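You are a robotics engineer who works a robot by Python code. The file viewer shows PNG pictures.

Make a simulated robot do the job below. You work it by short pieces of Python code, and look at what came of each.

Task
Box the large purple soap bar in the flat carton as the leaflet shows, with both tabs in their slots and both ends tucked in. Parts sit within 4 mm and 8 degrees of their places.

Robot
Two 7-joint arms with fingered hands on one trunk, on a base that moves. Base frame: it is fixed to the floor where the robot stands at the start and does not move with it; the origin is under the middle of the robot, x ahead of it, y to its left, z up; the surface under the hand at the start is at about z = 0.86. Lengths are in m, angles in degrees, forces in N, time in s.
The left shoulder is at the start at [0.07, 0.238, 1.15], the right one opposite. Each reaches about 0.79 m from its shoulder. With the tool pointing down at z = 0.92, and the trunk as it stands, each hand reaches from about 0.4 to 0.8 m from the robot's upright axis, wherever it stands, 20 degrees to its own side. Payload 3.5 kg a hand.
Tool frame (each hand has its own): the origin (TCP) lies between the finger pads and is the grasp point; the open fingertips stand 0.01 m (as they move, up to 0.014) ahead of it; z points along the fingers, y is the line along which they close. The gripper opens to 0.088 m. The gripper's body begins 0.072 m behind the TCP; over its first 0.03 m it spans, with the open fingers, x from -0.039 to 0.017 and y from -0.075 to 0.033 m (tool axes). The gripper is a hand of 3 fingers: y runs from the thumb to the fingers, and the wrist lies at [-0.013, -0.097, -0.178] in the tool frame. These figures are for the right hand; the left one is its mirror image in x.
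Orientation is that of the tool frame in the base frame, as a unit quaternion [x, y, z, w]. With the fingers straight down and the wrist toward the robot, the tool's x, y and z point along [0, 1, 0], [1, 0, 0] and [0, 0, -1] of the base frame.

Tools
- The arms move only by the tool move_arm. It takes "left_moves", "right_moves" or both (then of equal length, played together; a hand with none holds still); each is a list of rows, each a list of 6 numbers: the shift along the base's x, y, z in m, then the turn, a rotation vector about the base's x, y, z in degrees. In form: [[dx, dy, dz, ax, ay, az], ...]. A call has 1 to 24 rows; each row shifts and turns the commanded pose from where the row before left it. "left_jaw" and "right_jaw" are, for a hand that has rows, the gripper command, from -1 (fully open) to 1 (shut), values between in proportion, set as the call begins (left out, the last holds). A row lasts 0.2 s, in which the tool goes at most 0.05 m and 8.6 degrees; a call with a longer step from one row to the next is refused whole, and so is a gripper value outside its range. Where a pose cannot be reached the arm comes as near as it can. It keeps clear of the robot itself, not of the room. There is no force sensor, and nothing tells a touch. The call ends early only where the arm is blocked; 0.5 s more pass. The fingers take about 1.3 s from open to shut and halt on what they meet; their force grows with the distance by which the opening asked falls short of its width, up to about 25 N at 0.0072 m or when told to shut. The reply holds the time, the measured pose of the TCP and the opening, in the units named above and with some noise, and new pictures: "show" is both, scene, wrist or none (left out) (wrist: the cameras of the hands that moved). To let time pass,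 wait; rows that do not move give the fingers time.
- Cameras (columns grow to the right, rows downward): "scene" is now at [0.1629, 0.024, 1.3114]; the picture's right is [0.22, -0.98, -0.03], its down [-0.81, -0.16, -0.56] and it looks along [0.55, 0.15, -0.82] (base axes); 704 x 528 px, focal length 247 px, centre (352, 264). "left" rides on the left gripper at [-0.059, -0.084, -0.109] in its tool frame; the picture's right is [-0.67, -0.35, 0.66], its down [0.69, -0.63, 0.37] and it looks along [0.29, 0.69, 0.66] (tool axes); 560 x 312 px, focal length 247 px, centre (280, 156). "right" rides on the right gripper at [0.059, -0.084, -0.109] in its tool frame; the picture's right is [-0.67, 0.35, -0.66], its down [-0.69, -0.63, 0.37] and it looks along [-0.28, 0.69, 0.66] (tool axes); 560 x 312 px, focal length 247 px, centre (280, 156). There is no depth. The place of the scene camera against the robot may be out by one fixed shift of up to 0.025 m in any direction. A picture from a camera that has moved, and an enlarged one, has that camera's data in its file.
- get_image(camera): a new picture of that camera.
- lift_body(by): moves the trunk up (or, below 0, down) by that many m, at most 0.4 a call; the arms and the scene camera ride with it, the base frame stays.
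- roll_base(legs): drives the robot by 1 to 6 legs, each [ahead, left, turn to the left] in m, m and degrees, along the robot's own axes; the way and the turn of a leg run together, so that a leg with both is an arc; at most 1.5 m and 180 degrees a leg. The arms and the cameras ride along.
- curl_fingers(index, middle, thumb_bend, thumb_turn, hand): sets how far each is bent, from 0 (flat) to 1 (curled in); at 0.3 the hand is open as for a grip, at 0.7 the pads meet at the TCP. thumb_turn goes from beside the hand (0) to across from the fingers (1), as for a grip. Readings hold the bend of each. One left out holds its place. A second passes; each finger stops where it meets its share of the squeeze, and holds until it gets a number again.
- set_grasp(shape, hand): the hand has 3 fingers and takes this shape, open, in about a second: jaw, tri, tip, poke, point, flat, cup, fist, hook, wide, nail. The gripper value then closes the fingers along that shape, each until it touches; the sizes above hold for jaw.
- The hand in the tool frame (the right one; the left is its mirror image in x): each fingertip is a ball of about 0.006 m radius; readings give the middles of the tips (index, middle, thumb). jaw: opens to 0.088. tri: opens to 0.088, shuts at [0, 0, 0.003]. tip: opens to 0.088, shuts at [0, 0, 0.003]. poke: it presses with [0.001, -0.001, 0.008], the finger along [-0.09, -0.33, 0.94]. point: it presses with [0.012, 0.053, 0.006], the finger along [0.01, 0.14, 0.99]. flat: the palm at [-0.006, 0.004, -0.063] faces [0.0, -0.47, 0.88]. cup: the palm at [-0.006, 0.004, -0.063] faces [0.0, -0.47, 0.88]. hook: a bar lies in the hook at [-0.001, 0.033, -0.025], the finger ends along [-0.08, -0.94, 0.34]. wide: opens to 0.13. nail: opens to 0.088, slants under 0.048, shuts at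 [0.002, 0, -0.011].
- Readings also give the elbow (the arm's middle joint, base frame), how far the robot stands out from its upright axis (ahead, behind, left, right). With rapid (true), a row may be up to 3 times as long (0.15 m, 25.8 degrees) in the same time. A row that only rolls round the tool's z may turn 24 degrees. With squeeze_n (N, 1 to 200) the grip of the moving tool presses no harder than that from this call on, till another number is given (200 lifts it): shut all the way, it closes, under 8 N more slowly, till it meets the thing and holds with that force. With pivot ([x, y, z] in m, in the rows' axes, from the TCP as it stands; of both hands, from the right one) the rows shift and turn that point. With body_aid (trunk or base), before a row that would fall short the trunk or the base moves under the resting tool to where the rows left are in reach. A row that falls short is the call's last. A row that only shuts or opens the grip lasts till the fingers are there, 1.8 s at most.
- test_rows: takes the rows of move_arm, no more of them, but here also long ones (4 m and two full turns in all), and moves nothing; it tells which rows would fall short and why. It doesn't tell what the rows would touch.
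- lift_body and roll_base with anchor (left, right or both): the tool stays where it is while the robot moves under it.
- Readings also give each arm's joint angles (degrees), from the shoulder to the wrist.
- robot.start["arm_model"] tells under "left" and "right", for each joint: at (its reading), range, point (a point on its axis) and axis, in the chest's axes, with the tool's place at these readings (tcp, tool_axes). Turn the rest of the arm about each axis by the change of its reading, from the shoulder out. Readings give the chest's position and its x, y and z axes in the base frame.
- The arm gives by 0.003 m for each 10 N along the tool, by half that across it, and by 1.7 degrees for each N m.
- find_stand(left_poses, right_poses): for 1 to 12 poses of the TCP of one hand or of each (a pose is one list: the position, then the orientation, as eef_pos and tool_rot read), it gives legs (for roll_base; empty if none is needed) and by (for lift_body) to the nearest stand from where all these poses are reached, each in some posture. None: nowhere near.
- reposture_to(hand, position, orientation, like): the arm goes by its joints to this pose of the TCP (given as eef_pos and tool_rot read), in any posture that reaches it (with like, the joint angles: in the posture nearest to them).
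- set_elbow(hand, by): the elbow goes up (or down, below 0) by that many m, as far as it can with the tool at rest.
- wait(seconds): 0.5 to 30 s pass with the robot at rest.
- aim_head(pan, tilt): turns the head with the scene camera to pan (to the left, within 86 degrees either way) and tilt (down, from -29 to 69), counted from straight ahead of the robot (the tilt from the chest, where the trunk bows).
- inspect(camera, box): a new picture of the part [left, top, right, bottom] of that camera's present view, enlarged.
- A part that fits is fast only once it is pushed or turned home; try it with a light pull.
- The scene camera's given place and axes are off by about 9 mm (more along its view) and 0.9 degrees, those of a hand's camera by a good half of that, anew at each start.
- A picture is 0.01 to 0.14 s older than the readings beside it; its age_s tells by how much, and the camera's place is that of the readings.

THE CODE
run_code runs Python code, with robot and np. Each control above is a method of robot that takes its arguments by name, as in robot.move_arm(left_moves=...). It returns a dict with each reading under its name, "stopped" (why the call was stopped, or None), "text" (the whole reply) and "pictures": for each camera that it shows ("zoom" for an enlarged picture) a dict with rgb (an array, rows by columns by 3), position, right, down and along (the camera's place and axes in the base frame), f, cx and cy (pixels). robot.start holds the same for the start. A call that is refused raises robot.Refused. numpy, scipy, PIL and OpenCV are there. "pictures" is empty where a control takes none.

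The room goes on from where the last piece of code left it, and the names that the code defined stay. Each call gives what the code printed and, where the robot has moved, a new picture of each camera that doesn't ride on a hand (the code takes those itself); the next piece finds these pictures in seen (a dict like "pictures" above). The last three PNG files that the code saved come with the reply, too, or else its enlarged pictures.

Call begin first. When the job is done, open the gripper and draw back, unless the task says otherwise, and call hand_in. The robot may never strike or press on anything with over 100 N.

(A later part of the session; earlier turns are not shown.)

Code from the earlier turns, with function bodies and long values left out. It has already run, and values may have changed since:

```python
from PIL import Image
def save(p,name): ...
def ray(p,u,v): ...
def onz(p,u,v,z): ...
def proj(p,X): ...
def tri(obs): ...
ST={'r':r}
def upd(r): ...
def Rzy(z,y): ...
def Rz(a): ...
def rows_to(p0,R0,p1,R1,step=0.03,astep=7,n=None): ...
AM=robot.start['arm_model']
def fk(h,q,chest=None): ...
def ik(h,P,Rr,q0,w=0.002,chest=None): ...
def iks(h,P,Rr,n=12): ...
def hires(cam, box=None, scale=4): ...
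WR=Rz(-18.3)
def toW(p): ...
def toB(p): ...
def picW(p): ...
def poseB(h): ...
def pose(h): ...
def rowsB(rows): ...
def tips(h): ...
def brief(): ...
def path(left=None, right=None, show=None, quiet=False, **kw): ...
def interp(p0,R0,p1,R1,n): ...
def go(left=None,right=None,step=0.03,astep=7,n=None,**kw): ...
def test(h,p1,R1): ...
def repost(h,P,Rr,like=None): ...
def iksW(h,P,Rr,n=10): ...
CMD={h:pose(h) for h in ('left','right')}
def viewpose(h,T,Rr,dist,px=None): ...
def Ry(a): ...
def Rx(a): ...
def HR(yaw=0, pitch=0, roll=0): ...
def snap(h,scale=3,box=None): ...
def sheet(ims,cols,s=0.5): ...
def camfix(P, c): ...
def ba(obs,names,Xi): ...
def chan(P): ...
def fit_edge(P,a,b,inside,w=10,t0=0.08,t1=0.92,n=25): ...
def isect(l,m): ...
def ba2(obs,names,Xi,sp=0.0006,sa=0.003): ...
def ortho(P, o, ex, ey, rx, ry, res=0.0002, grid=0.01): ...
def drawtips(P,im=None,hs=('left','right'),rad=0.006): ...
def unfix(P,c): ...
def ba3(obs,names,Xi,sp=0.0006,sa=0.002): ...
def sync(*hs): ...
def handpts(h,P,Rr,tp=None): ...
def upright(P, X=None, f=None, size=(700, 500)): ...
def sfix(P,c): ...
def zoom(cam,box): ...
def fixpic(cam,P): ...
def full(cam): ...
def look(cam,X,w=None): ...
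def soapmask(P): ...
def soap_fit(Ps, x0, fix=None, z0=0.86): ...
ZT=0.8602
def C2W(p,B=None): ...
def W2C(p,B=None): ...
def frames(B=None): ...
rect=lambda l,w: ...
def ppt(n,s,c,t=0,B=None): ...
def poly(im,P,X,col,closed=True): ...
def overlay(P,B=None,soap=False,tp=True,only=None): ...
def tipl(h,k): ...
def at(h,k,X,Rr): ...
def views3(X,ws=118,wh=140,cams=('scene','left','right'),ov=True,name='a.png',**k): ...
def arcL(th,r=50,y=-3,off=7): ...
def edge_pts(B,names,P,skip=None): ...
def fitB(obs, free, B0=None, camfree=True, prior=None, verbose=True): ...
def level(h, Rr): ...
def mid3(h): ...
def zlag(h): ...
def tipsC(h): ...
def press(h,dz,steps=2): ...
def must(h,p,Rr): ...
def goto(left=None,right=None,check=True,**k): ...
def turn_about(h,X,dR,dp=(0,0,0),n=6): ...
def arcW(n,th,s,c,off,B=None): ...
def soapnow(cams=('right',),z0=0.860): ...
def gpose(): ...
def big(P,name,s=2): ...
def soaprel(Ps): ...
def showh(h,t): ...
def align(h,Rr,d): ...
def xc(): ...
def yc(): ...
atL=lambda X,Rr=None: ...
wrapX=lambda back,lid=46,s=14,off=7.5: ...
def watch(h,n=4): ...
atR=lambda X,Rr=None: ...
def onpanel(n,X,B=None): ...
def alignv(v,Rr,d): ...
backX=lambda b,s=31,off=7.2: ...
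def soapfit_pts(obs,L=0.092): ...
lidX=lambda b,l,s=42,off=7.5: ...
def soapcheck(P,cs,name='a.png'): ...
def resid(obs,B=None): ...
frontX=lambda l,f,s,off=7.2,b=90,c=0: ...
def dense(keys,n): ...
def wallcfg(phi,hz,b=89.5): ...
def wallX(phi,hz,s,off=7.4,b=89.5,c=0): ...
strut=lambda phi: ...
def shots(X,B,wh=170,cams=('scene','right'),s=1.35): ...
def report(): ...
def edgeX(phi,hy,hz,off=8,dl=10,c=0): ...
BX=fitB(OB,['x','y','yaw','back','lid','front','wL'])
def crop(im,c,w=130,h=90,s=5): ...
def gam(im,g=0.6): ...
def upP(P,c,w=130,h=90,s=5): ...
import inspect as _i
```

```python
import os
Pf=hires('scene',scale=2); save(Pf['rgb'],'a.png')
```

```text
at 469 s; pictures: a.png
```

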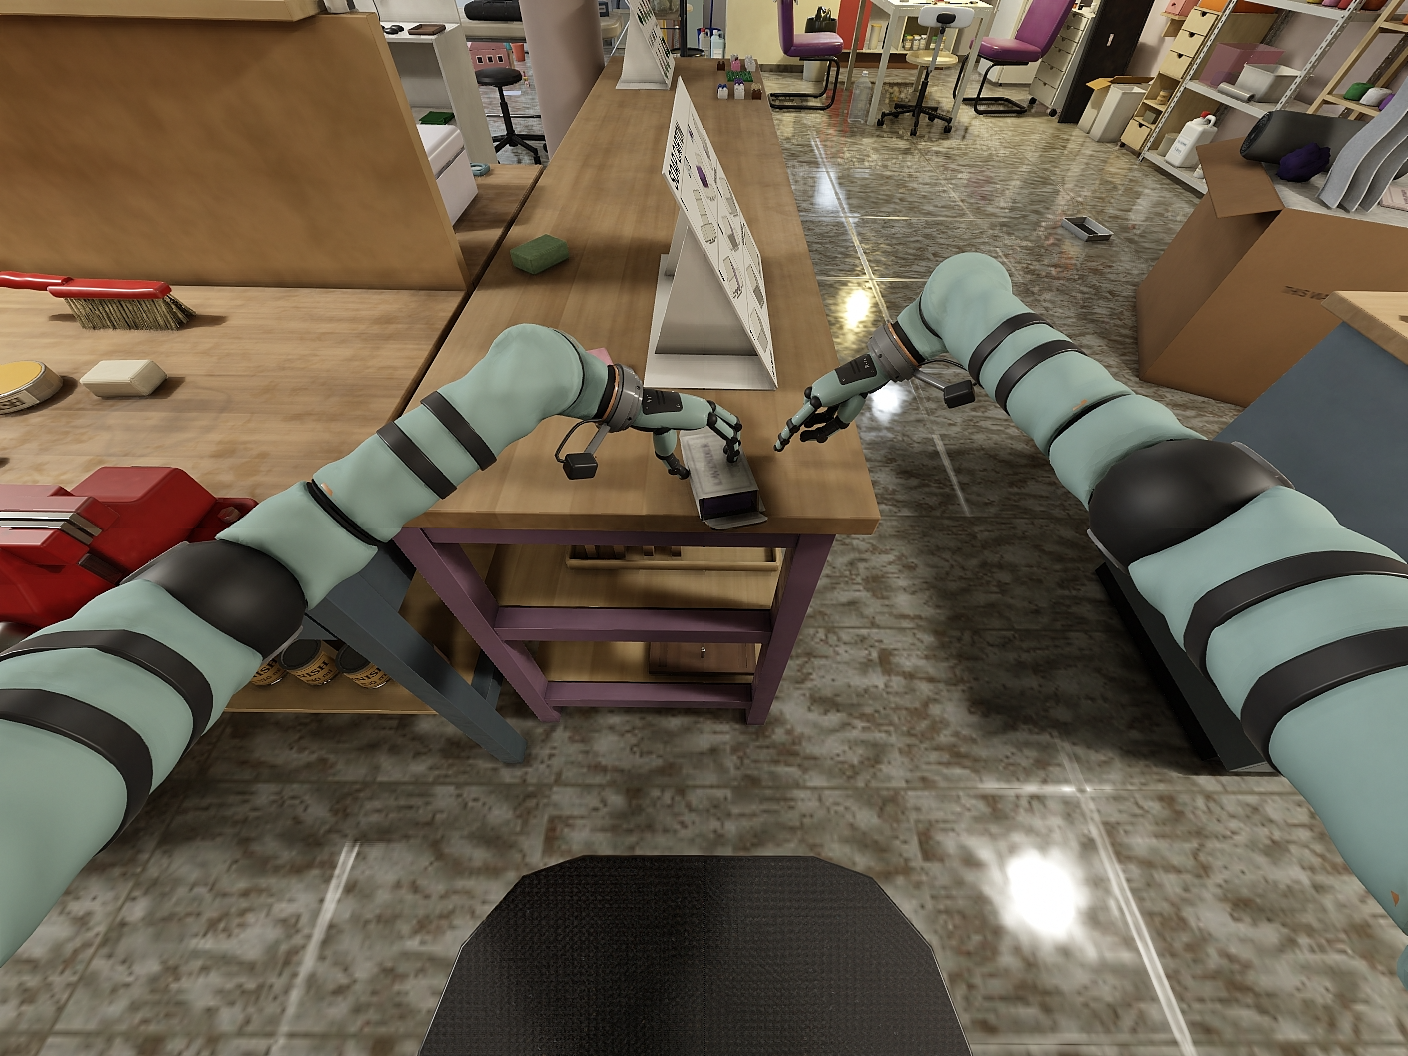

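View leaf.png

```text
The path leaf.png is not an absolute path, it should start with `/`. Maybe you meant /leaf.png?
```

```python
print(os.getcwd()); im=Image.open('leaf.png'); print(im.size); im.save('c.png')
```

```text
/workdir/runs/start0
(1840, 1480)
at 469 s; pictures: c.png
```

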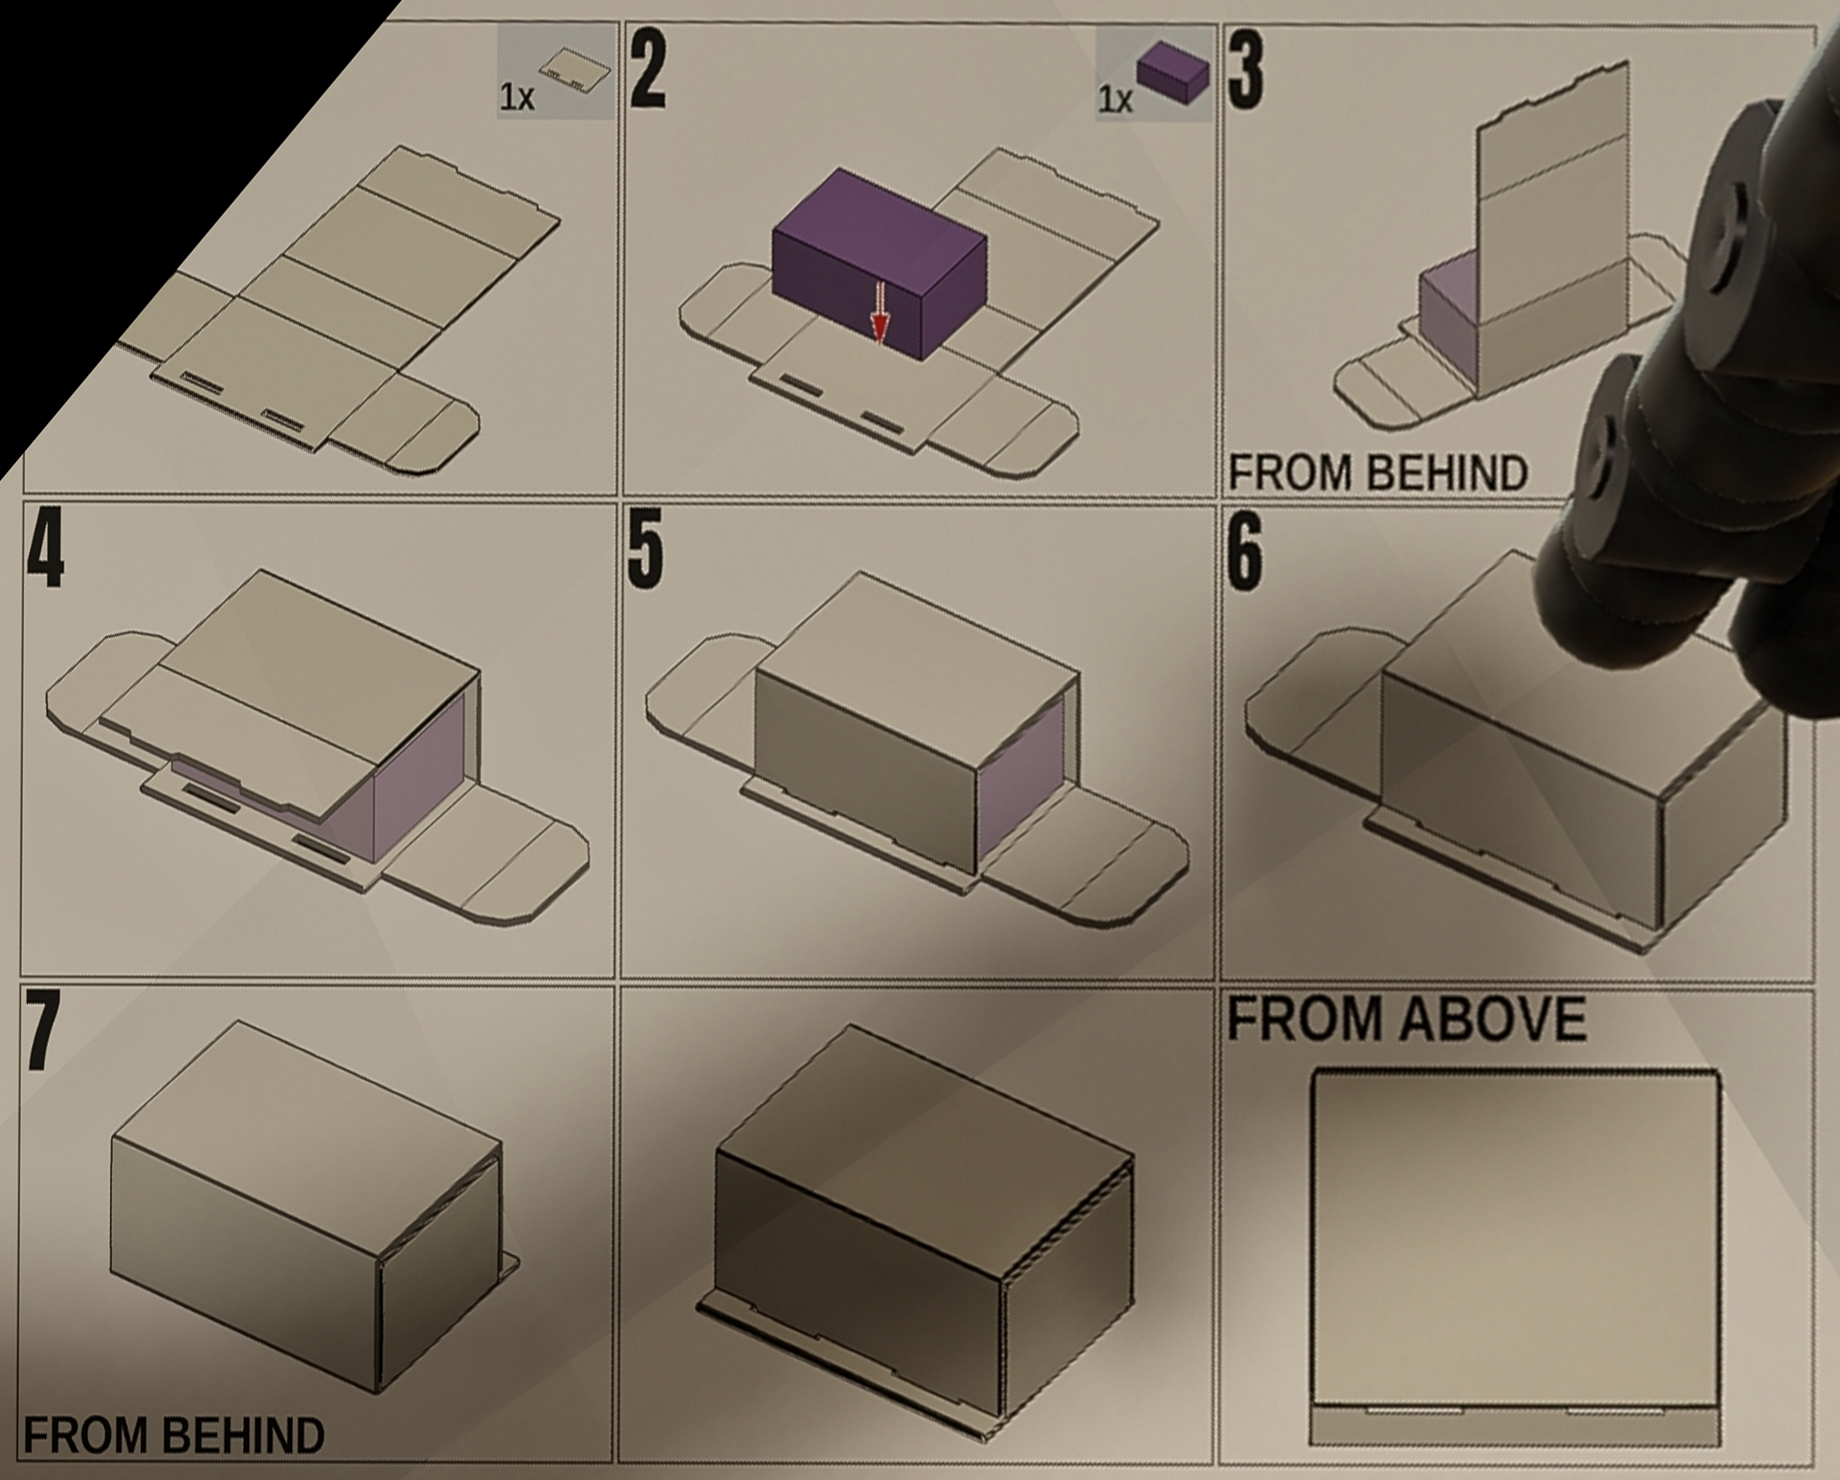

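```python
Ps=shots(C2W([0,0,20]),BX)
d=950.4
obs=[(Ps['scene'],1.35,[('lid',0,-50,-1,406,459),('lid',65.7,-50,-1,647,419),('lid',0,50,-1,327,208),('base',-42,-50.7,1,675,503)]),
     (Ps['right'],1.35,[('lid',65.7,-50,-1,1140-d,345),('lid',65.7,50,-1,1680-d,303),('lid',0,50,-1,1560-d,205),('base',-42,-50.7,1,1156-d,570)])]
Bn=fitB(obs,['x','y','yaw','back','lid'],dict(BX,y=-0.041,back=86))
Bn['front']=270-Bn['back']-Bn['lid']-4
big(np.hstack([overlay(Ps[c],Bn) for c in Ps]),'b.png',1.35)
print(zlag('left'))
```

```text
{'x': -0.009, 'y': -0.042, 'yaw': 13.6, 'back': 85.0, 'lid': 95.2, 'front': 86.0, 'wR': 0.0, 'tR': 0.0, 'wL': 41.8, 'tL': -0.7} cam [ 0.1  0.  -0.  -0.1 -0.  -1. ] rms 1.62 max 5.6
[3.1 0.6 5.1]
at 469 s; pictures: a.png, b.png
```

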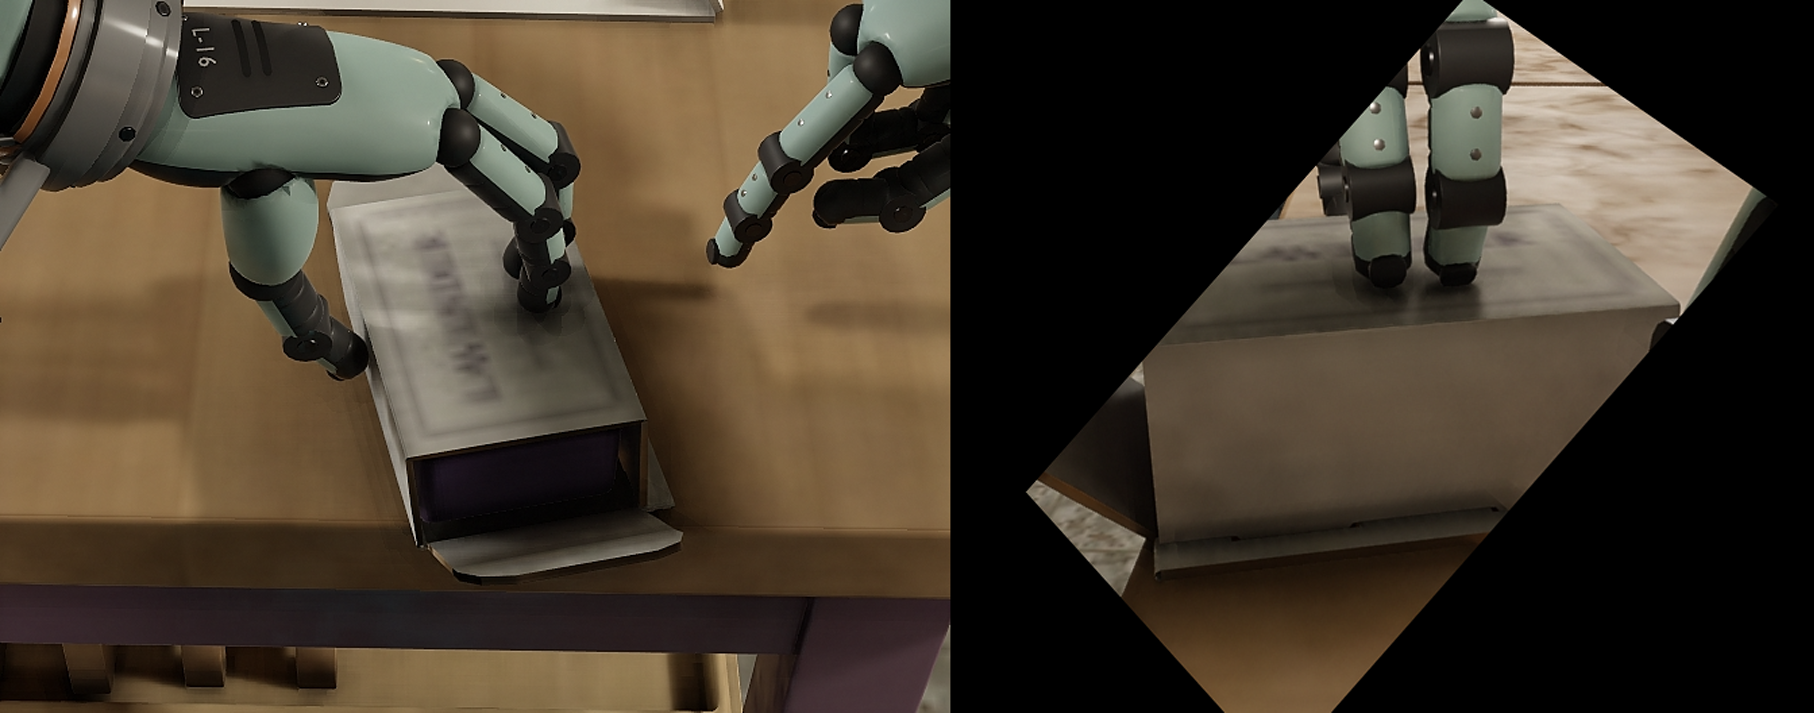

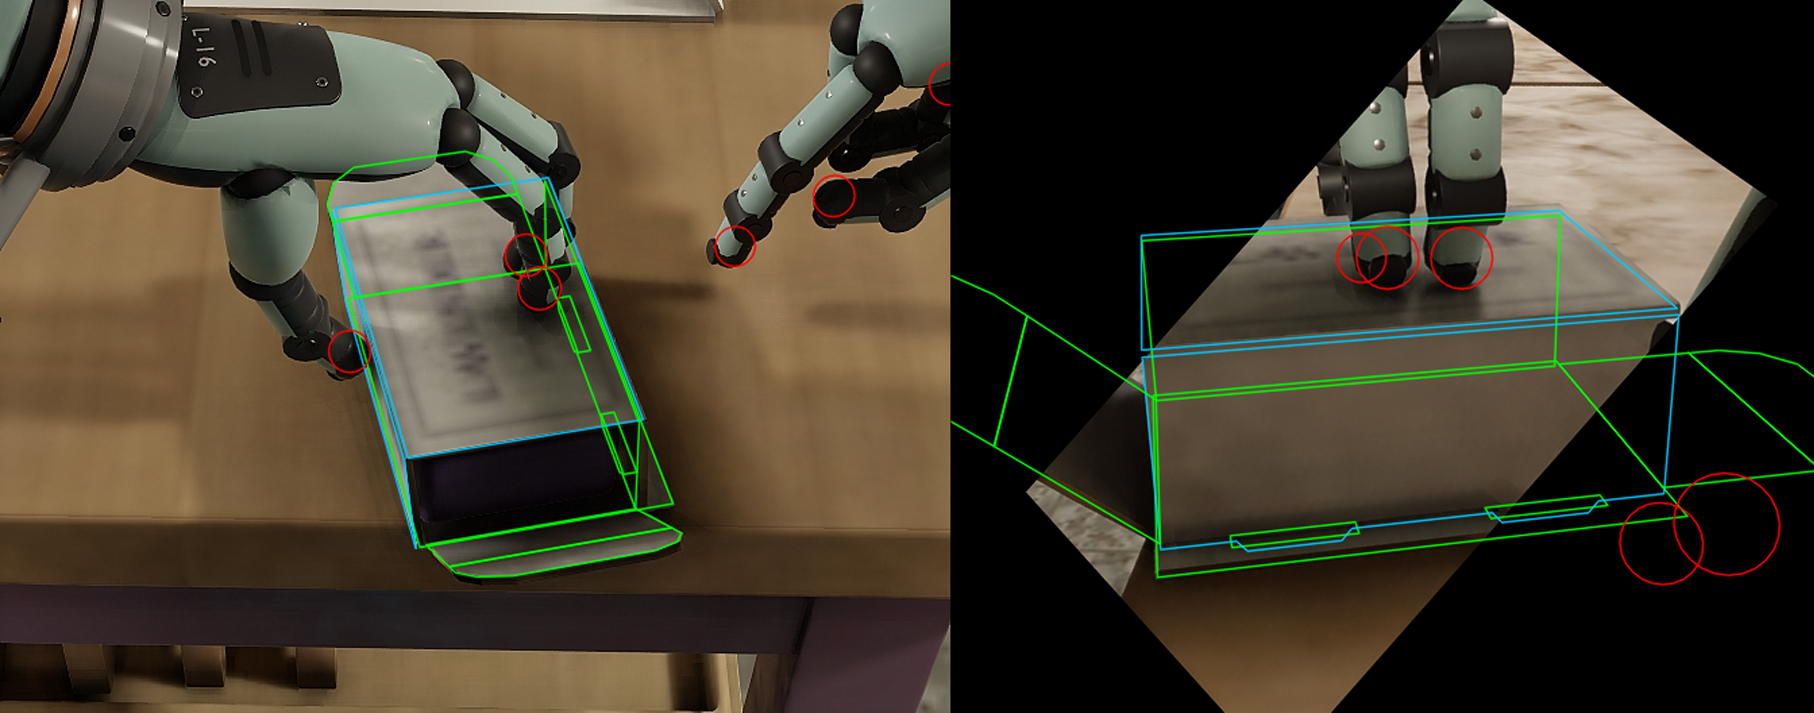

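```python
BX.update(Bn)
def strip(X,cam='right',w=110,size=(600,400)):
    P=upright(look(cam,X,w),X,size=size);return np.asarray(P['rgb'])
ims=[]
p0=CMD['left'][0].copy()
for dv in ([0.0015,0.0003,0.003],[0.003,0.0006,0.0055],[0.003,0.0006,0.007]):
    go(left=(p0+dv,None),n=3,quiet=True);print(zlag('left'),tipsC('left'))
    ims.append(strip(C2W([0,-33,22]),w=150,size=(600,450)))
save(np.hstack(ims),'a.png')
```

```text
[2.  1.2 1.4] [[-2.1, -11.4, 47.7], [12.5, -12.7, 47.1], [2.5, 42.8, 29.5]]
[2.4 2.2 0.2] [[-0.0, -10.5, 49.0], [13.8, -11.7, 49.0], [2.8, 43.5, 30.6]]
[2.6 1.  1.2] [[-0.1, -11.8, 51.5], [13.7, -12.9, 51.5], [3.7, 42.3, 33.2]]
at 472 s; pictures: scene, a.png
```

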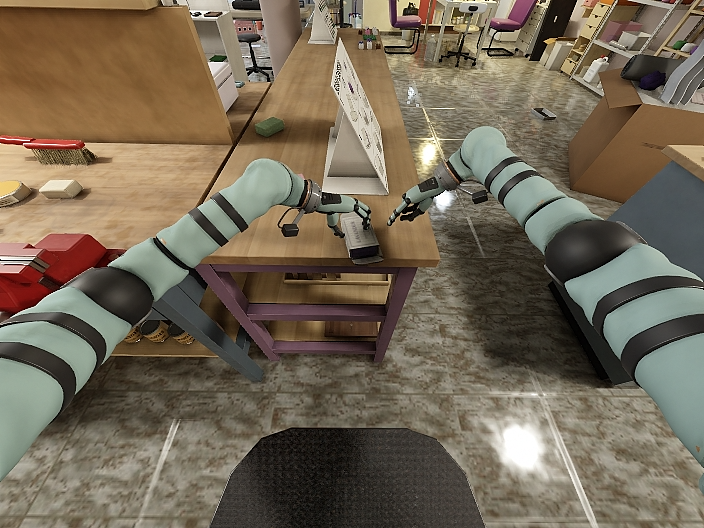

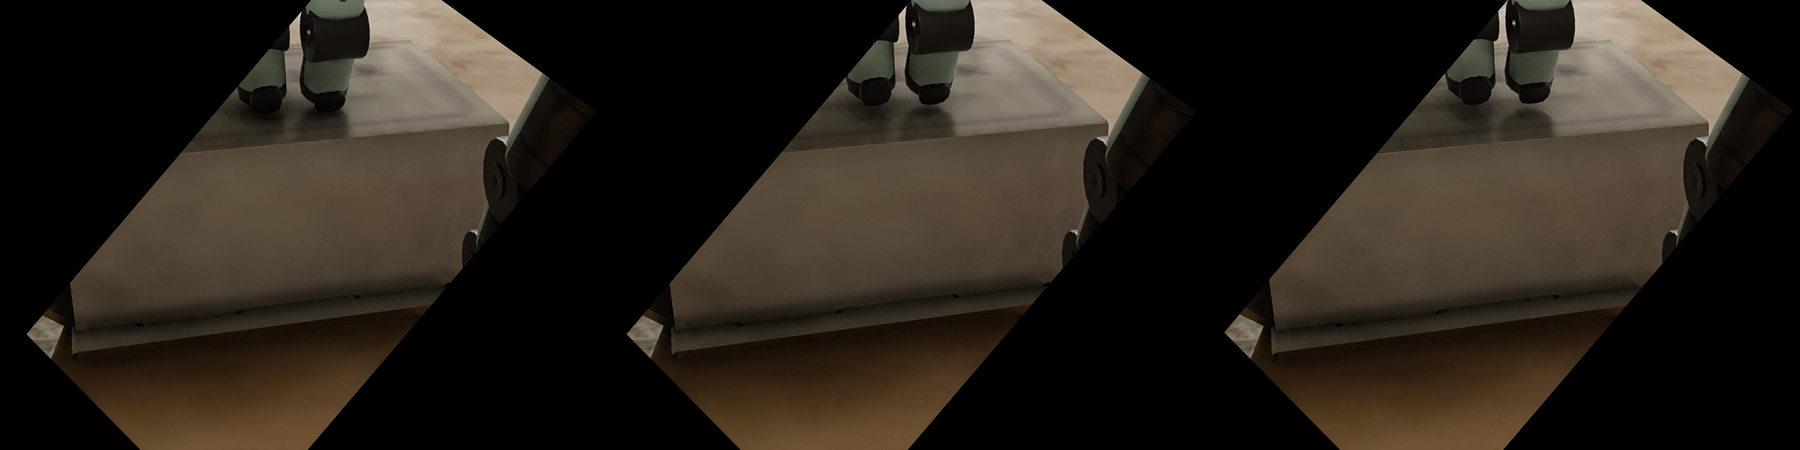

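```python
ims=[]
p0=CMD['left'][0].copy()
for dy in (0.003,0.008):
    go(left=(p0+yc()*dy,None),n=4,quiet=True);print(zlag('left'),tipsC('left'))
    ims.append(strip(C2W([0,-33,22]),w=150,size=(600,450)))
upd(robot.wait(seconds=3))
ims.append(strip(C2W([0,-33,22]),w=150,size=(600,450)))
save(np.hstack(ims),'c.png')
Ps=shots(C2W([0,0,20]),BX)
```

```text
[ 1.4 -0.4 -0.1] [[-1.7, -9.9, 50.2], [12.1, -11.0, 50.2], [2.1, 44.2, 31.9]]
[ 2.1 -1.   0.1] [[-1.1, -5.6, 50.4], [12.7, -6.7, 50.4], [2.7, 48.4, 32.1]]
at 477 s; pictures: scene, c.png, a.png, b.png
```

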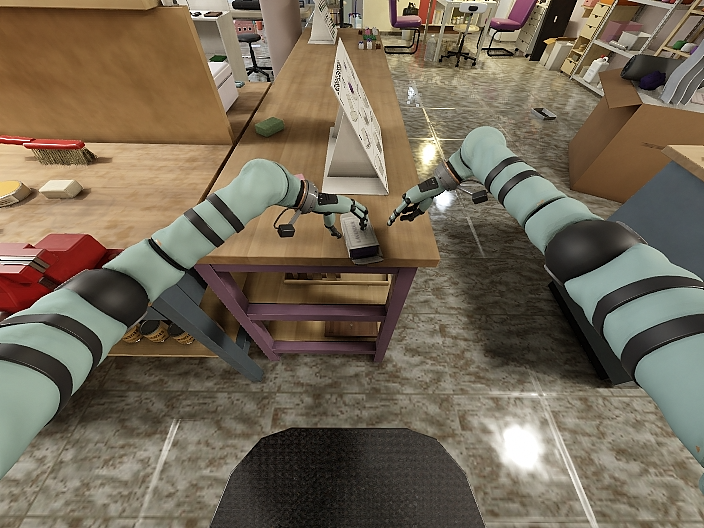

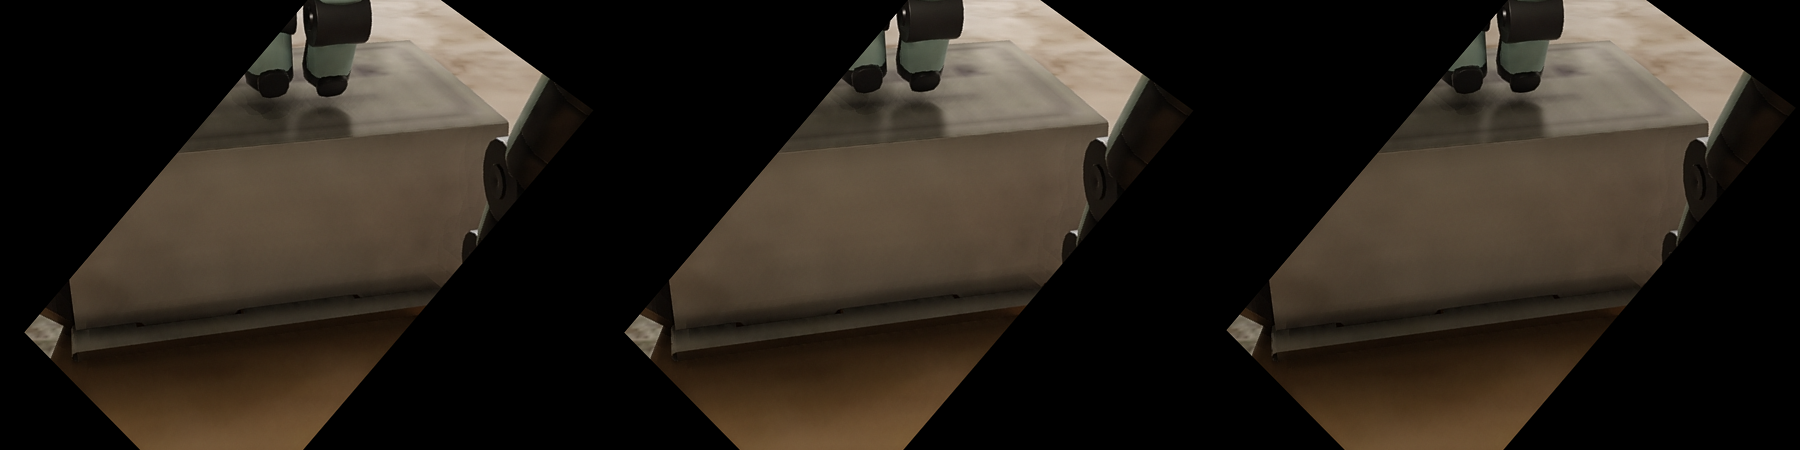

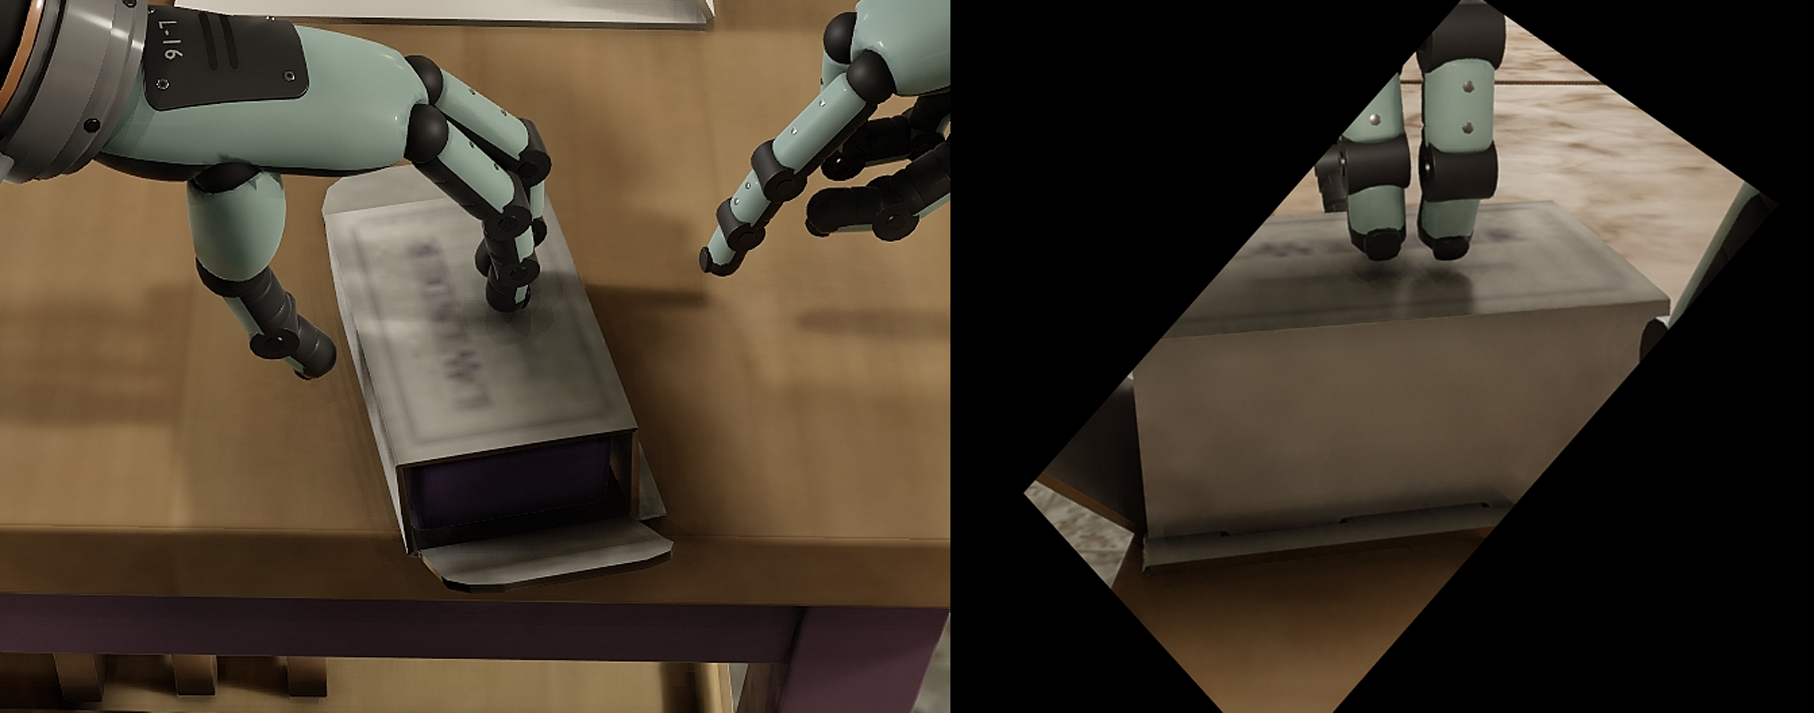

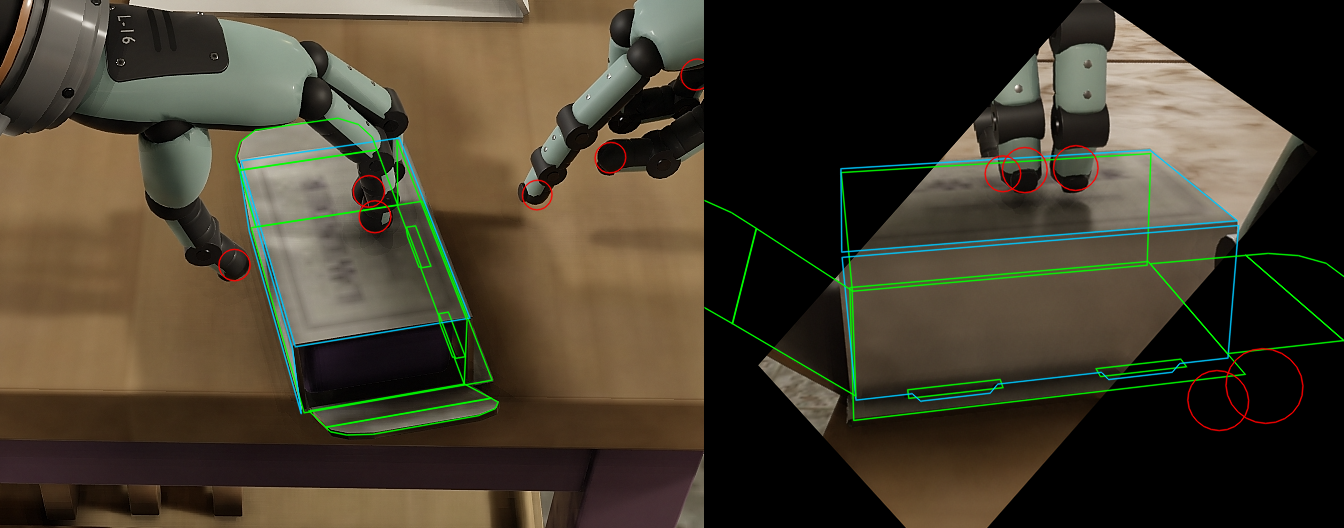

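```python
go(left=(CMD['left'][0]+[0,0.02,0.05],None),step=0.01)
P=look('scene',C2W([-50,0,20]),60)
a=np.asarray(P['rgb']);g=(255*(a/255.)**0.5).astype(np.uint8)
big(g,'a.png',2)
```

```text
left err mm [ 3.   1.  -0.4] deg 0.3
at 479 s; pictures: scene, a.png
```

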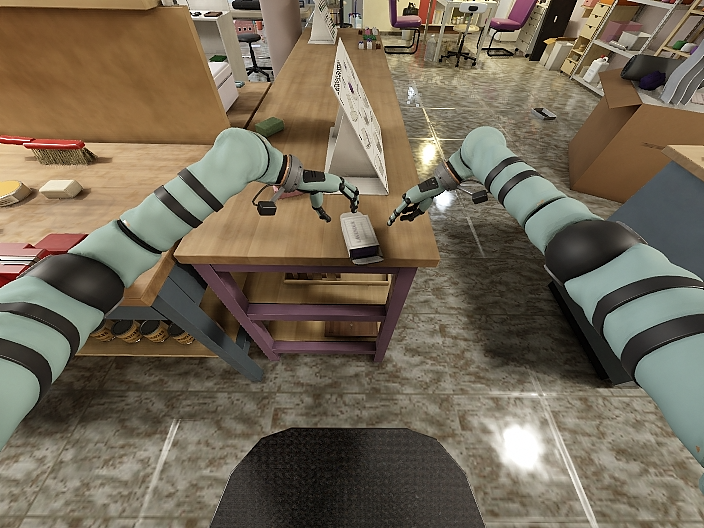

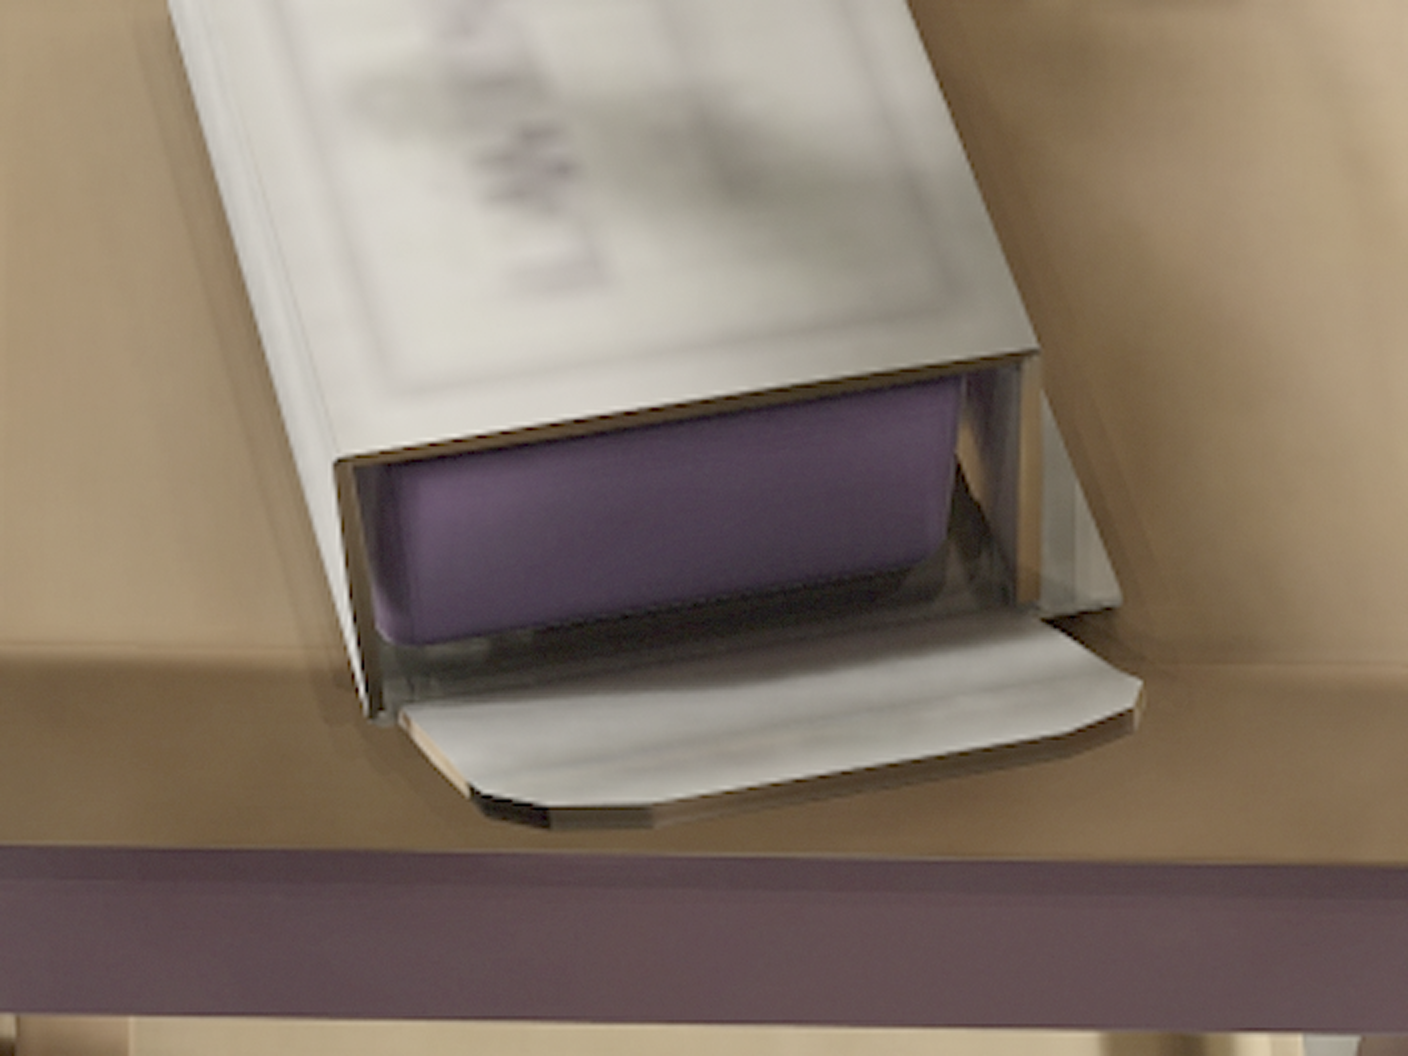

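```python
obs=[(P,2,[('lid',-1,-50,-1,335,458),('lid',66.7,-50,-1,1040,349),('back',0,-50,-1,365,717),('front',38,-50,-1,1036,603),('front',38,-50,1,1017,606),('base',-42,-50.7,1,1122,604),('tL',24,19,1,652,803),('tL',24,-19,1,1057,733)])]
Bn=fitB(obs,['x','y','yaw','back','lid','front','wL'],BX)
Pb_=dict(P,rgb=gam(P['rgb'],0.5))
ims=soapcheck(Pb_,[(1.5,1.6)])
big(overlay(dict(P,rgb=ims[0]),Bn,tp=False),'a.png',2)
print([W2C(onz(P,u/2,v/2,ZT+0.004)).round(1) for u,v in [(400,643),(900,570)]])
```

```text
{'x': -0.0083, 'y': -0.0432, 'yaw': 12.7, 'back': 84.7, 'lid': 95.2, 'front': 85.0, 'wR': 0.0, 'tR': 0.0, 'wL': 41.9, 'tL': -0.7} cam [-0.   0.   0.1] rms 1.34 max 5.0
[array([-43. ,  28.8,   4. ]), array([-44.6, -21.5,   4. ])]
at 479 s; pictures: a.png
```

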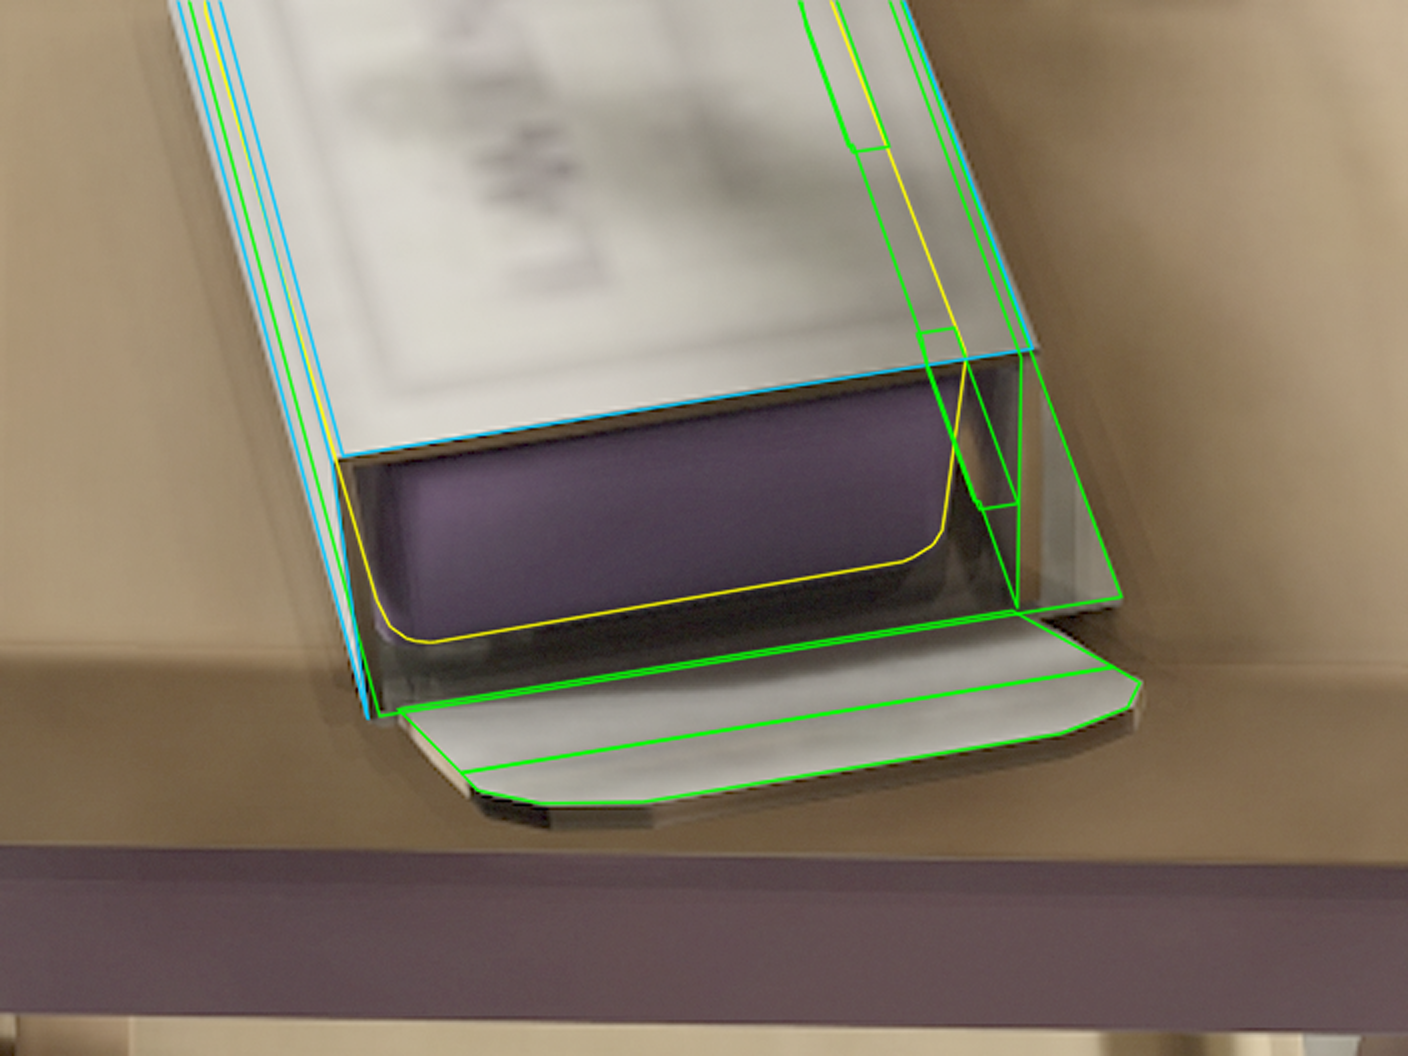

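```python
BX.update(x=-0.0087,y=-0.0426,yaw=13.2,back=84.8,lid=95.2,front=85)
Pe=look('scene',[0.0,-0.17,ZT],170)
im=np.ascontiguousarray(Pe['rgb']).copy()
poly(im,Pe,[np.array(p) for p in [(-0.056,0.1,ZT),(-0.056,-0.22,ZT),(0.3,-0.22,ZT),(0.3,0.1,ZT)]],(0,255,0))
big(np.hstack([Pe['rgb'],im]),'a.png',1.35)
print(AM['right']['range'],AM['left']['range'])
print({k:v for k,v in ST['r'].items() if 'base' in k or 'chest' in k})
q0=ST['r']['right_joints'] if 'right_joints' in ST['r'] else None
print([k for k in ST['r']])
```

```text
[[-66.0, 170.0], [-23.0, 147.0], [-147.0, 147.0], [2.0, 144.0], [-164.0, 164.0], [-164.0, 164.0], [-172.0, 172.0]] [[-66.0, 170.0], [-23.0, 147.0], [-147.0, 147.0], [2.0, 144.0], [-164.0, 164.0], [-164.0, 164.0], [-172.0, 172.0]]
{'chest position': [-0.0768, 0.3093, 1.1511], 'chest axes': [[0.9432, -0.301, -0.1409], [0.304, 0.9527, 0.0], [0.1342, -0.0429, 0.99]]}
['stopped', 'text', 't', 'left_eef_pos', 'left_tool_rot', 'left_width', 'left_shape', 'left_bend', 'left_fingertips', 'left_joint angles', 'left_elbow', 'right_eef_pos', 'right_tool_rot', 'right_width', 'right_shape', 'right_bend', 'right_fingertips', 'right_joint angles', 'right_elbow', "left joints allow a turn about the tool's z of", 'trunk travel left (down, up)', 'robot x, y, heading', 'stands out', 'chest position', 'chest axes', 'head pan, tilt', 'pictures']
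at 479 s; pictures: a.png
```

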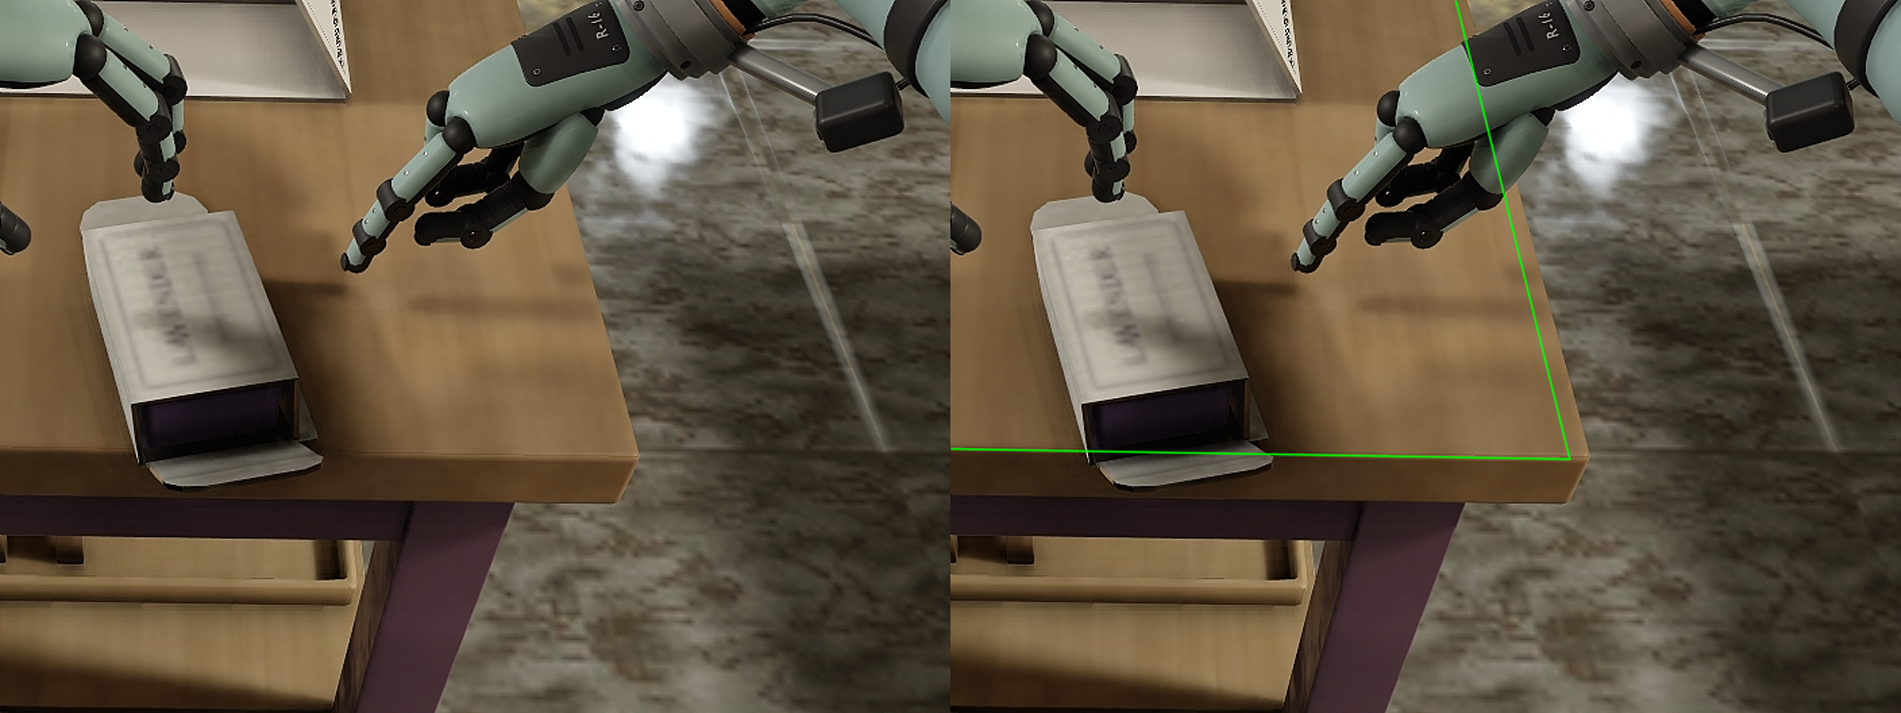

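```python
print([onz(Pe,u/1.35,v/1.35,ZT).round(4) for u,v in [(637,455),(590,278),(522,30)]])
goto(left=(np.array([0.0,0.16,1.0]),CMD['left'][1]))
goto(right=(CMD['right'][0]+[0,0,0.08],CMD['right'][1]))
upd(robot.set_grasp(shape='jaw',hand='right'))
RG=HR(BX['yaw']+90,0);PG=C2W([0,3.3,36])
goto(right=(PG+[0,0,0.04],RG));brief();print(tipsC('right'))
# reach along the planned turn
q=ST['r']['right_joint angles']
for f in np.linspace(0,1,6):
    c=np.array([BX['x'],BX['y']])*(1-f)+f*np.array([0.025,-0.153]);Rr=HR(BX['yaw']+90-f*(BX['yaw']+90),0)
    q,e,ea,el=ik('right',toB(np.r_[c,PG[2]]),WR*Rr,q);print(np.round(q),round(e,4),round(ea,1))
Ps=shots(C2W([0,0,30]),BX,wh=220)
```

```text
[array([-0.0539, -0.228 ,  0.8602]), array([ 0.0503, -0.2274,  0.8602]), array([ 0.2419, -0.2253,  0.8602])]
left err mm [ 2.2  1.3 -0.5]
left [0.0013 0.1595 1.001 ] z [ 0.08 -0.31 -0.95] y [ 0.23 -0.92  0.32] w 0.0445 q [59, 53, -28, 80, 133, -84, -27]
right [-0.0099 -0.0393  0.937 ] z [-0. -0. -1.] y [-0.23  0.97 -0.  ] w 0.081 q [77, 26, -45, 60, 126, -99, -30]
t 488.7 stopped None
[[-5.3, 51.5, 73.4], [8.0, 53.1, 73.7], [-0.5, -46.6, 76.2]]
[ 74.  24. -45.  56. 122. -96. -37.] 0.0 0.0
[ 68.  32. -45.  70. 110. -83. -18.] 0.0 0.0
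[ 64.  37. -45.  81.  94. -75.   5.] 0.0 0.0
[ 61.  39. -45.  88.  79. -76.  32.] 0.0 0.0
[ 60.  40. -44.  93.  68. -84.  59.] 0.0 0.0
[ 60.  38. -44.  93.  63. -97.  83.] 0.0 0.0
at 490 s; pictures: scene, a.png, b.png
```

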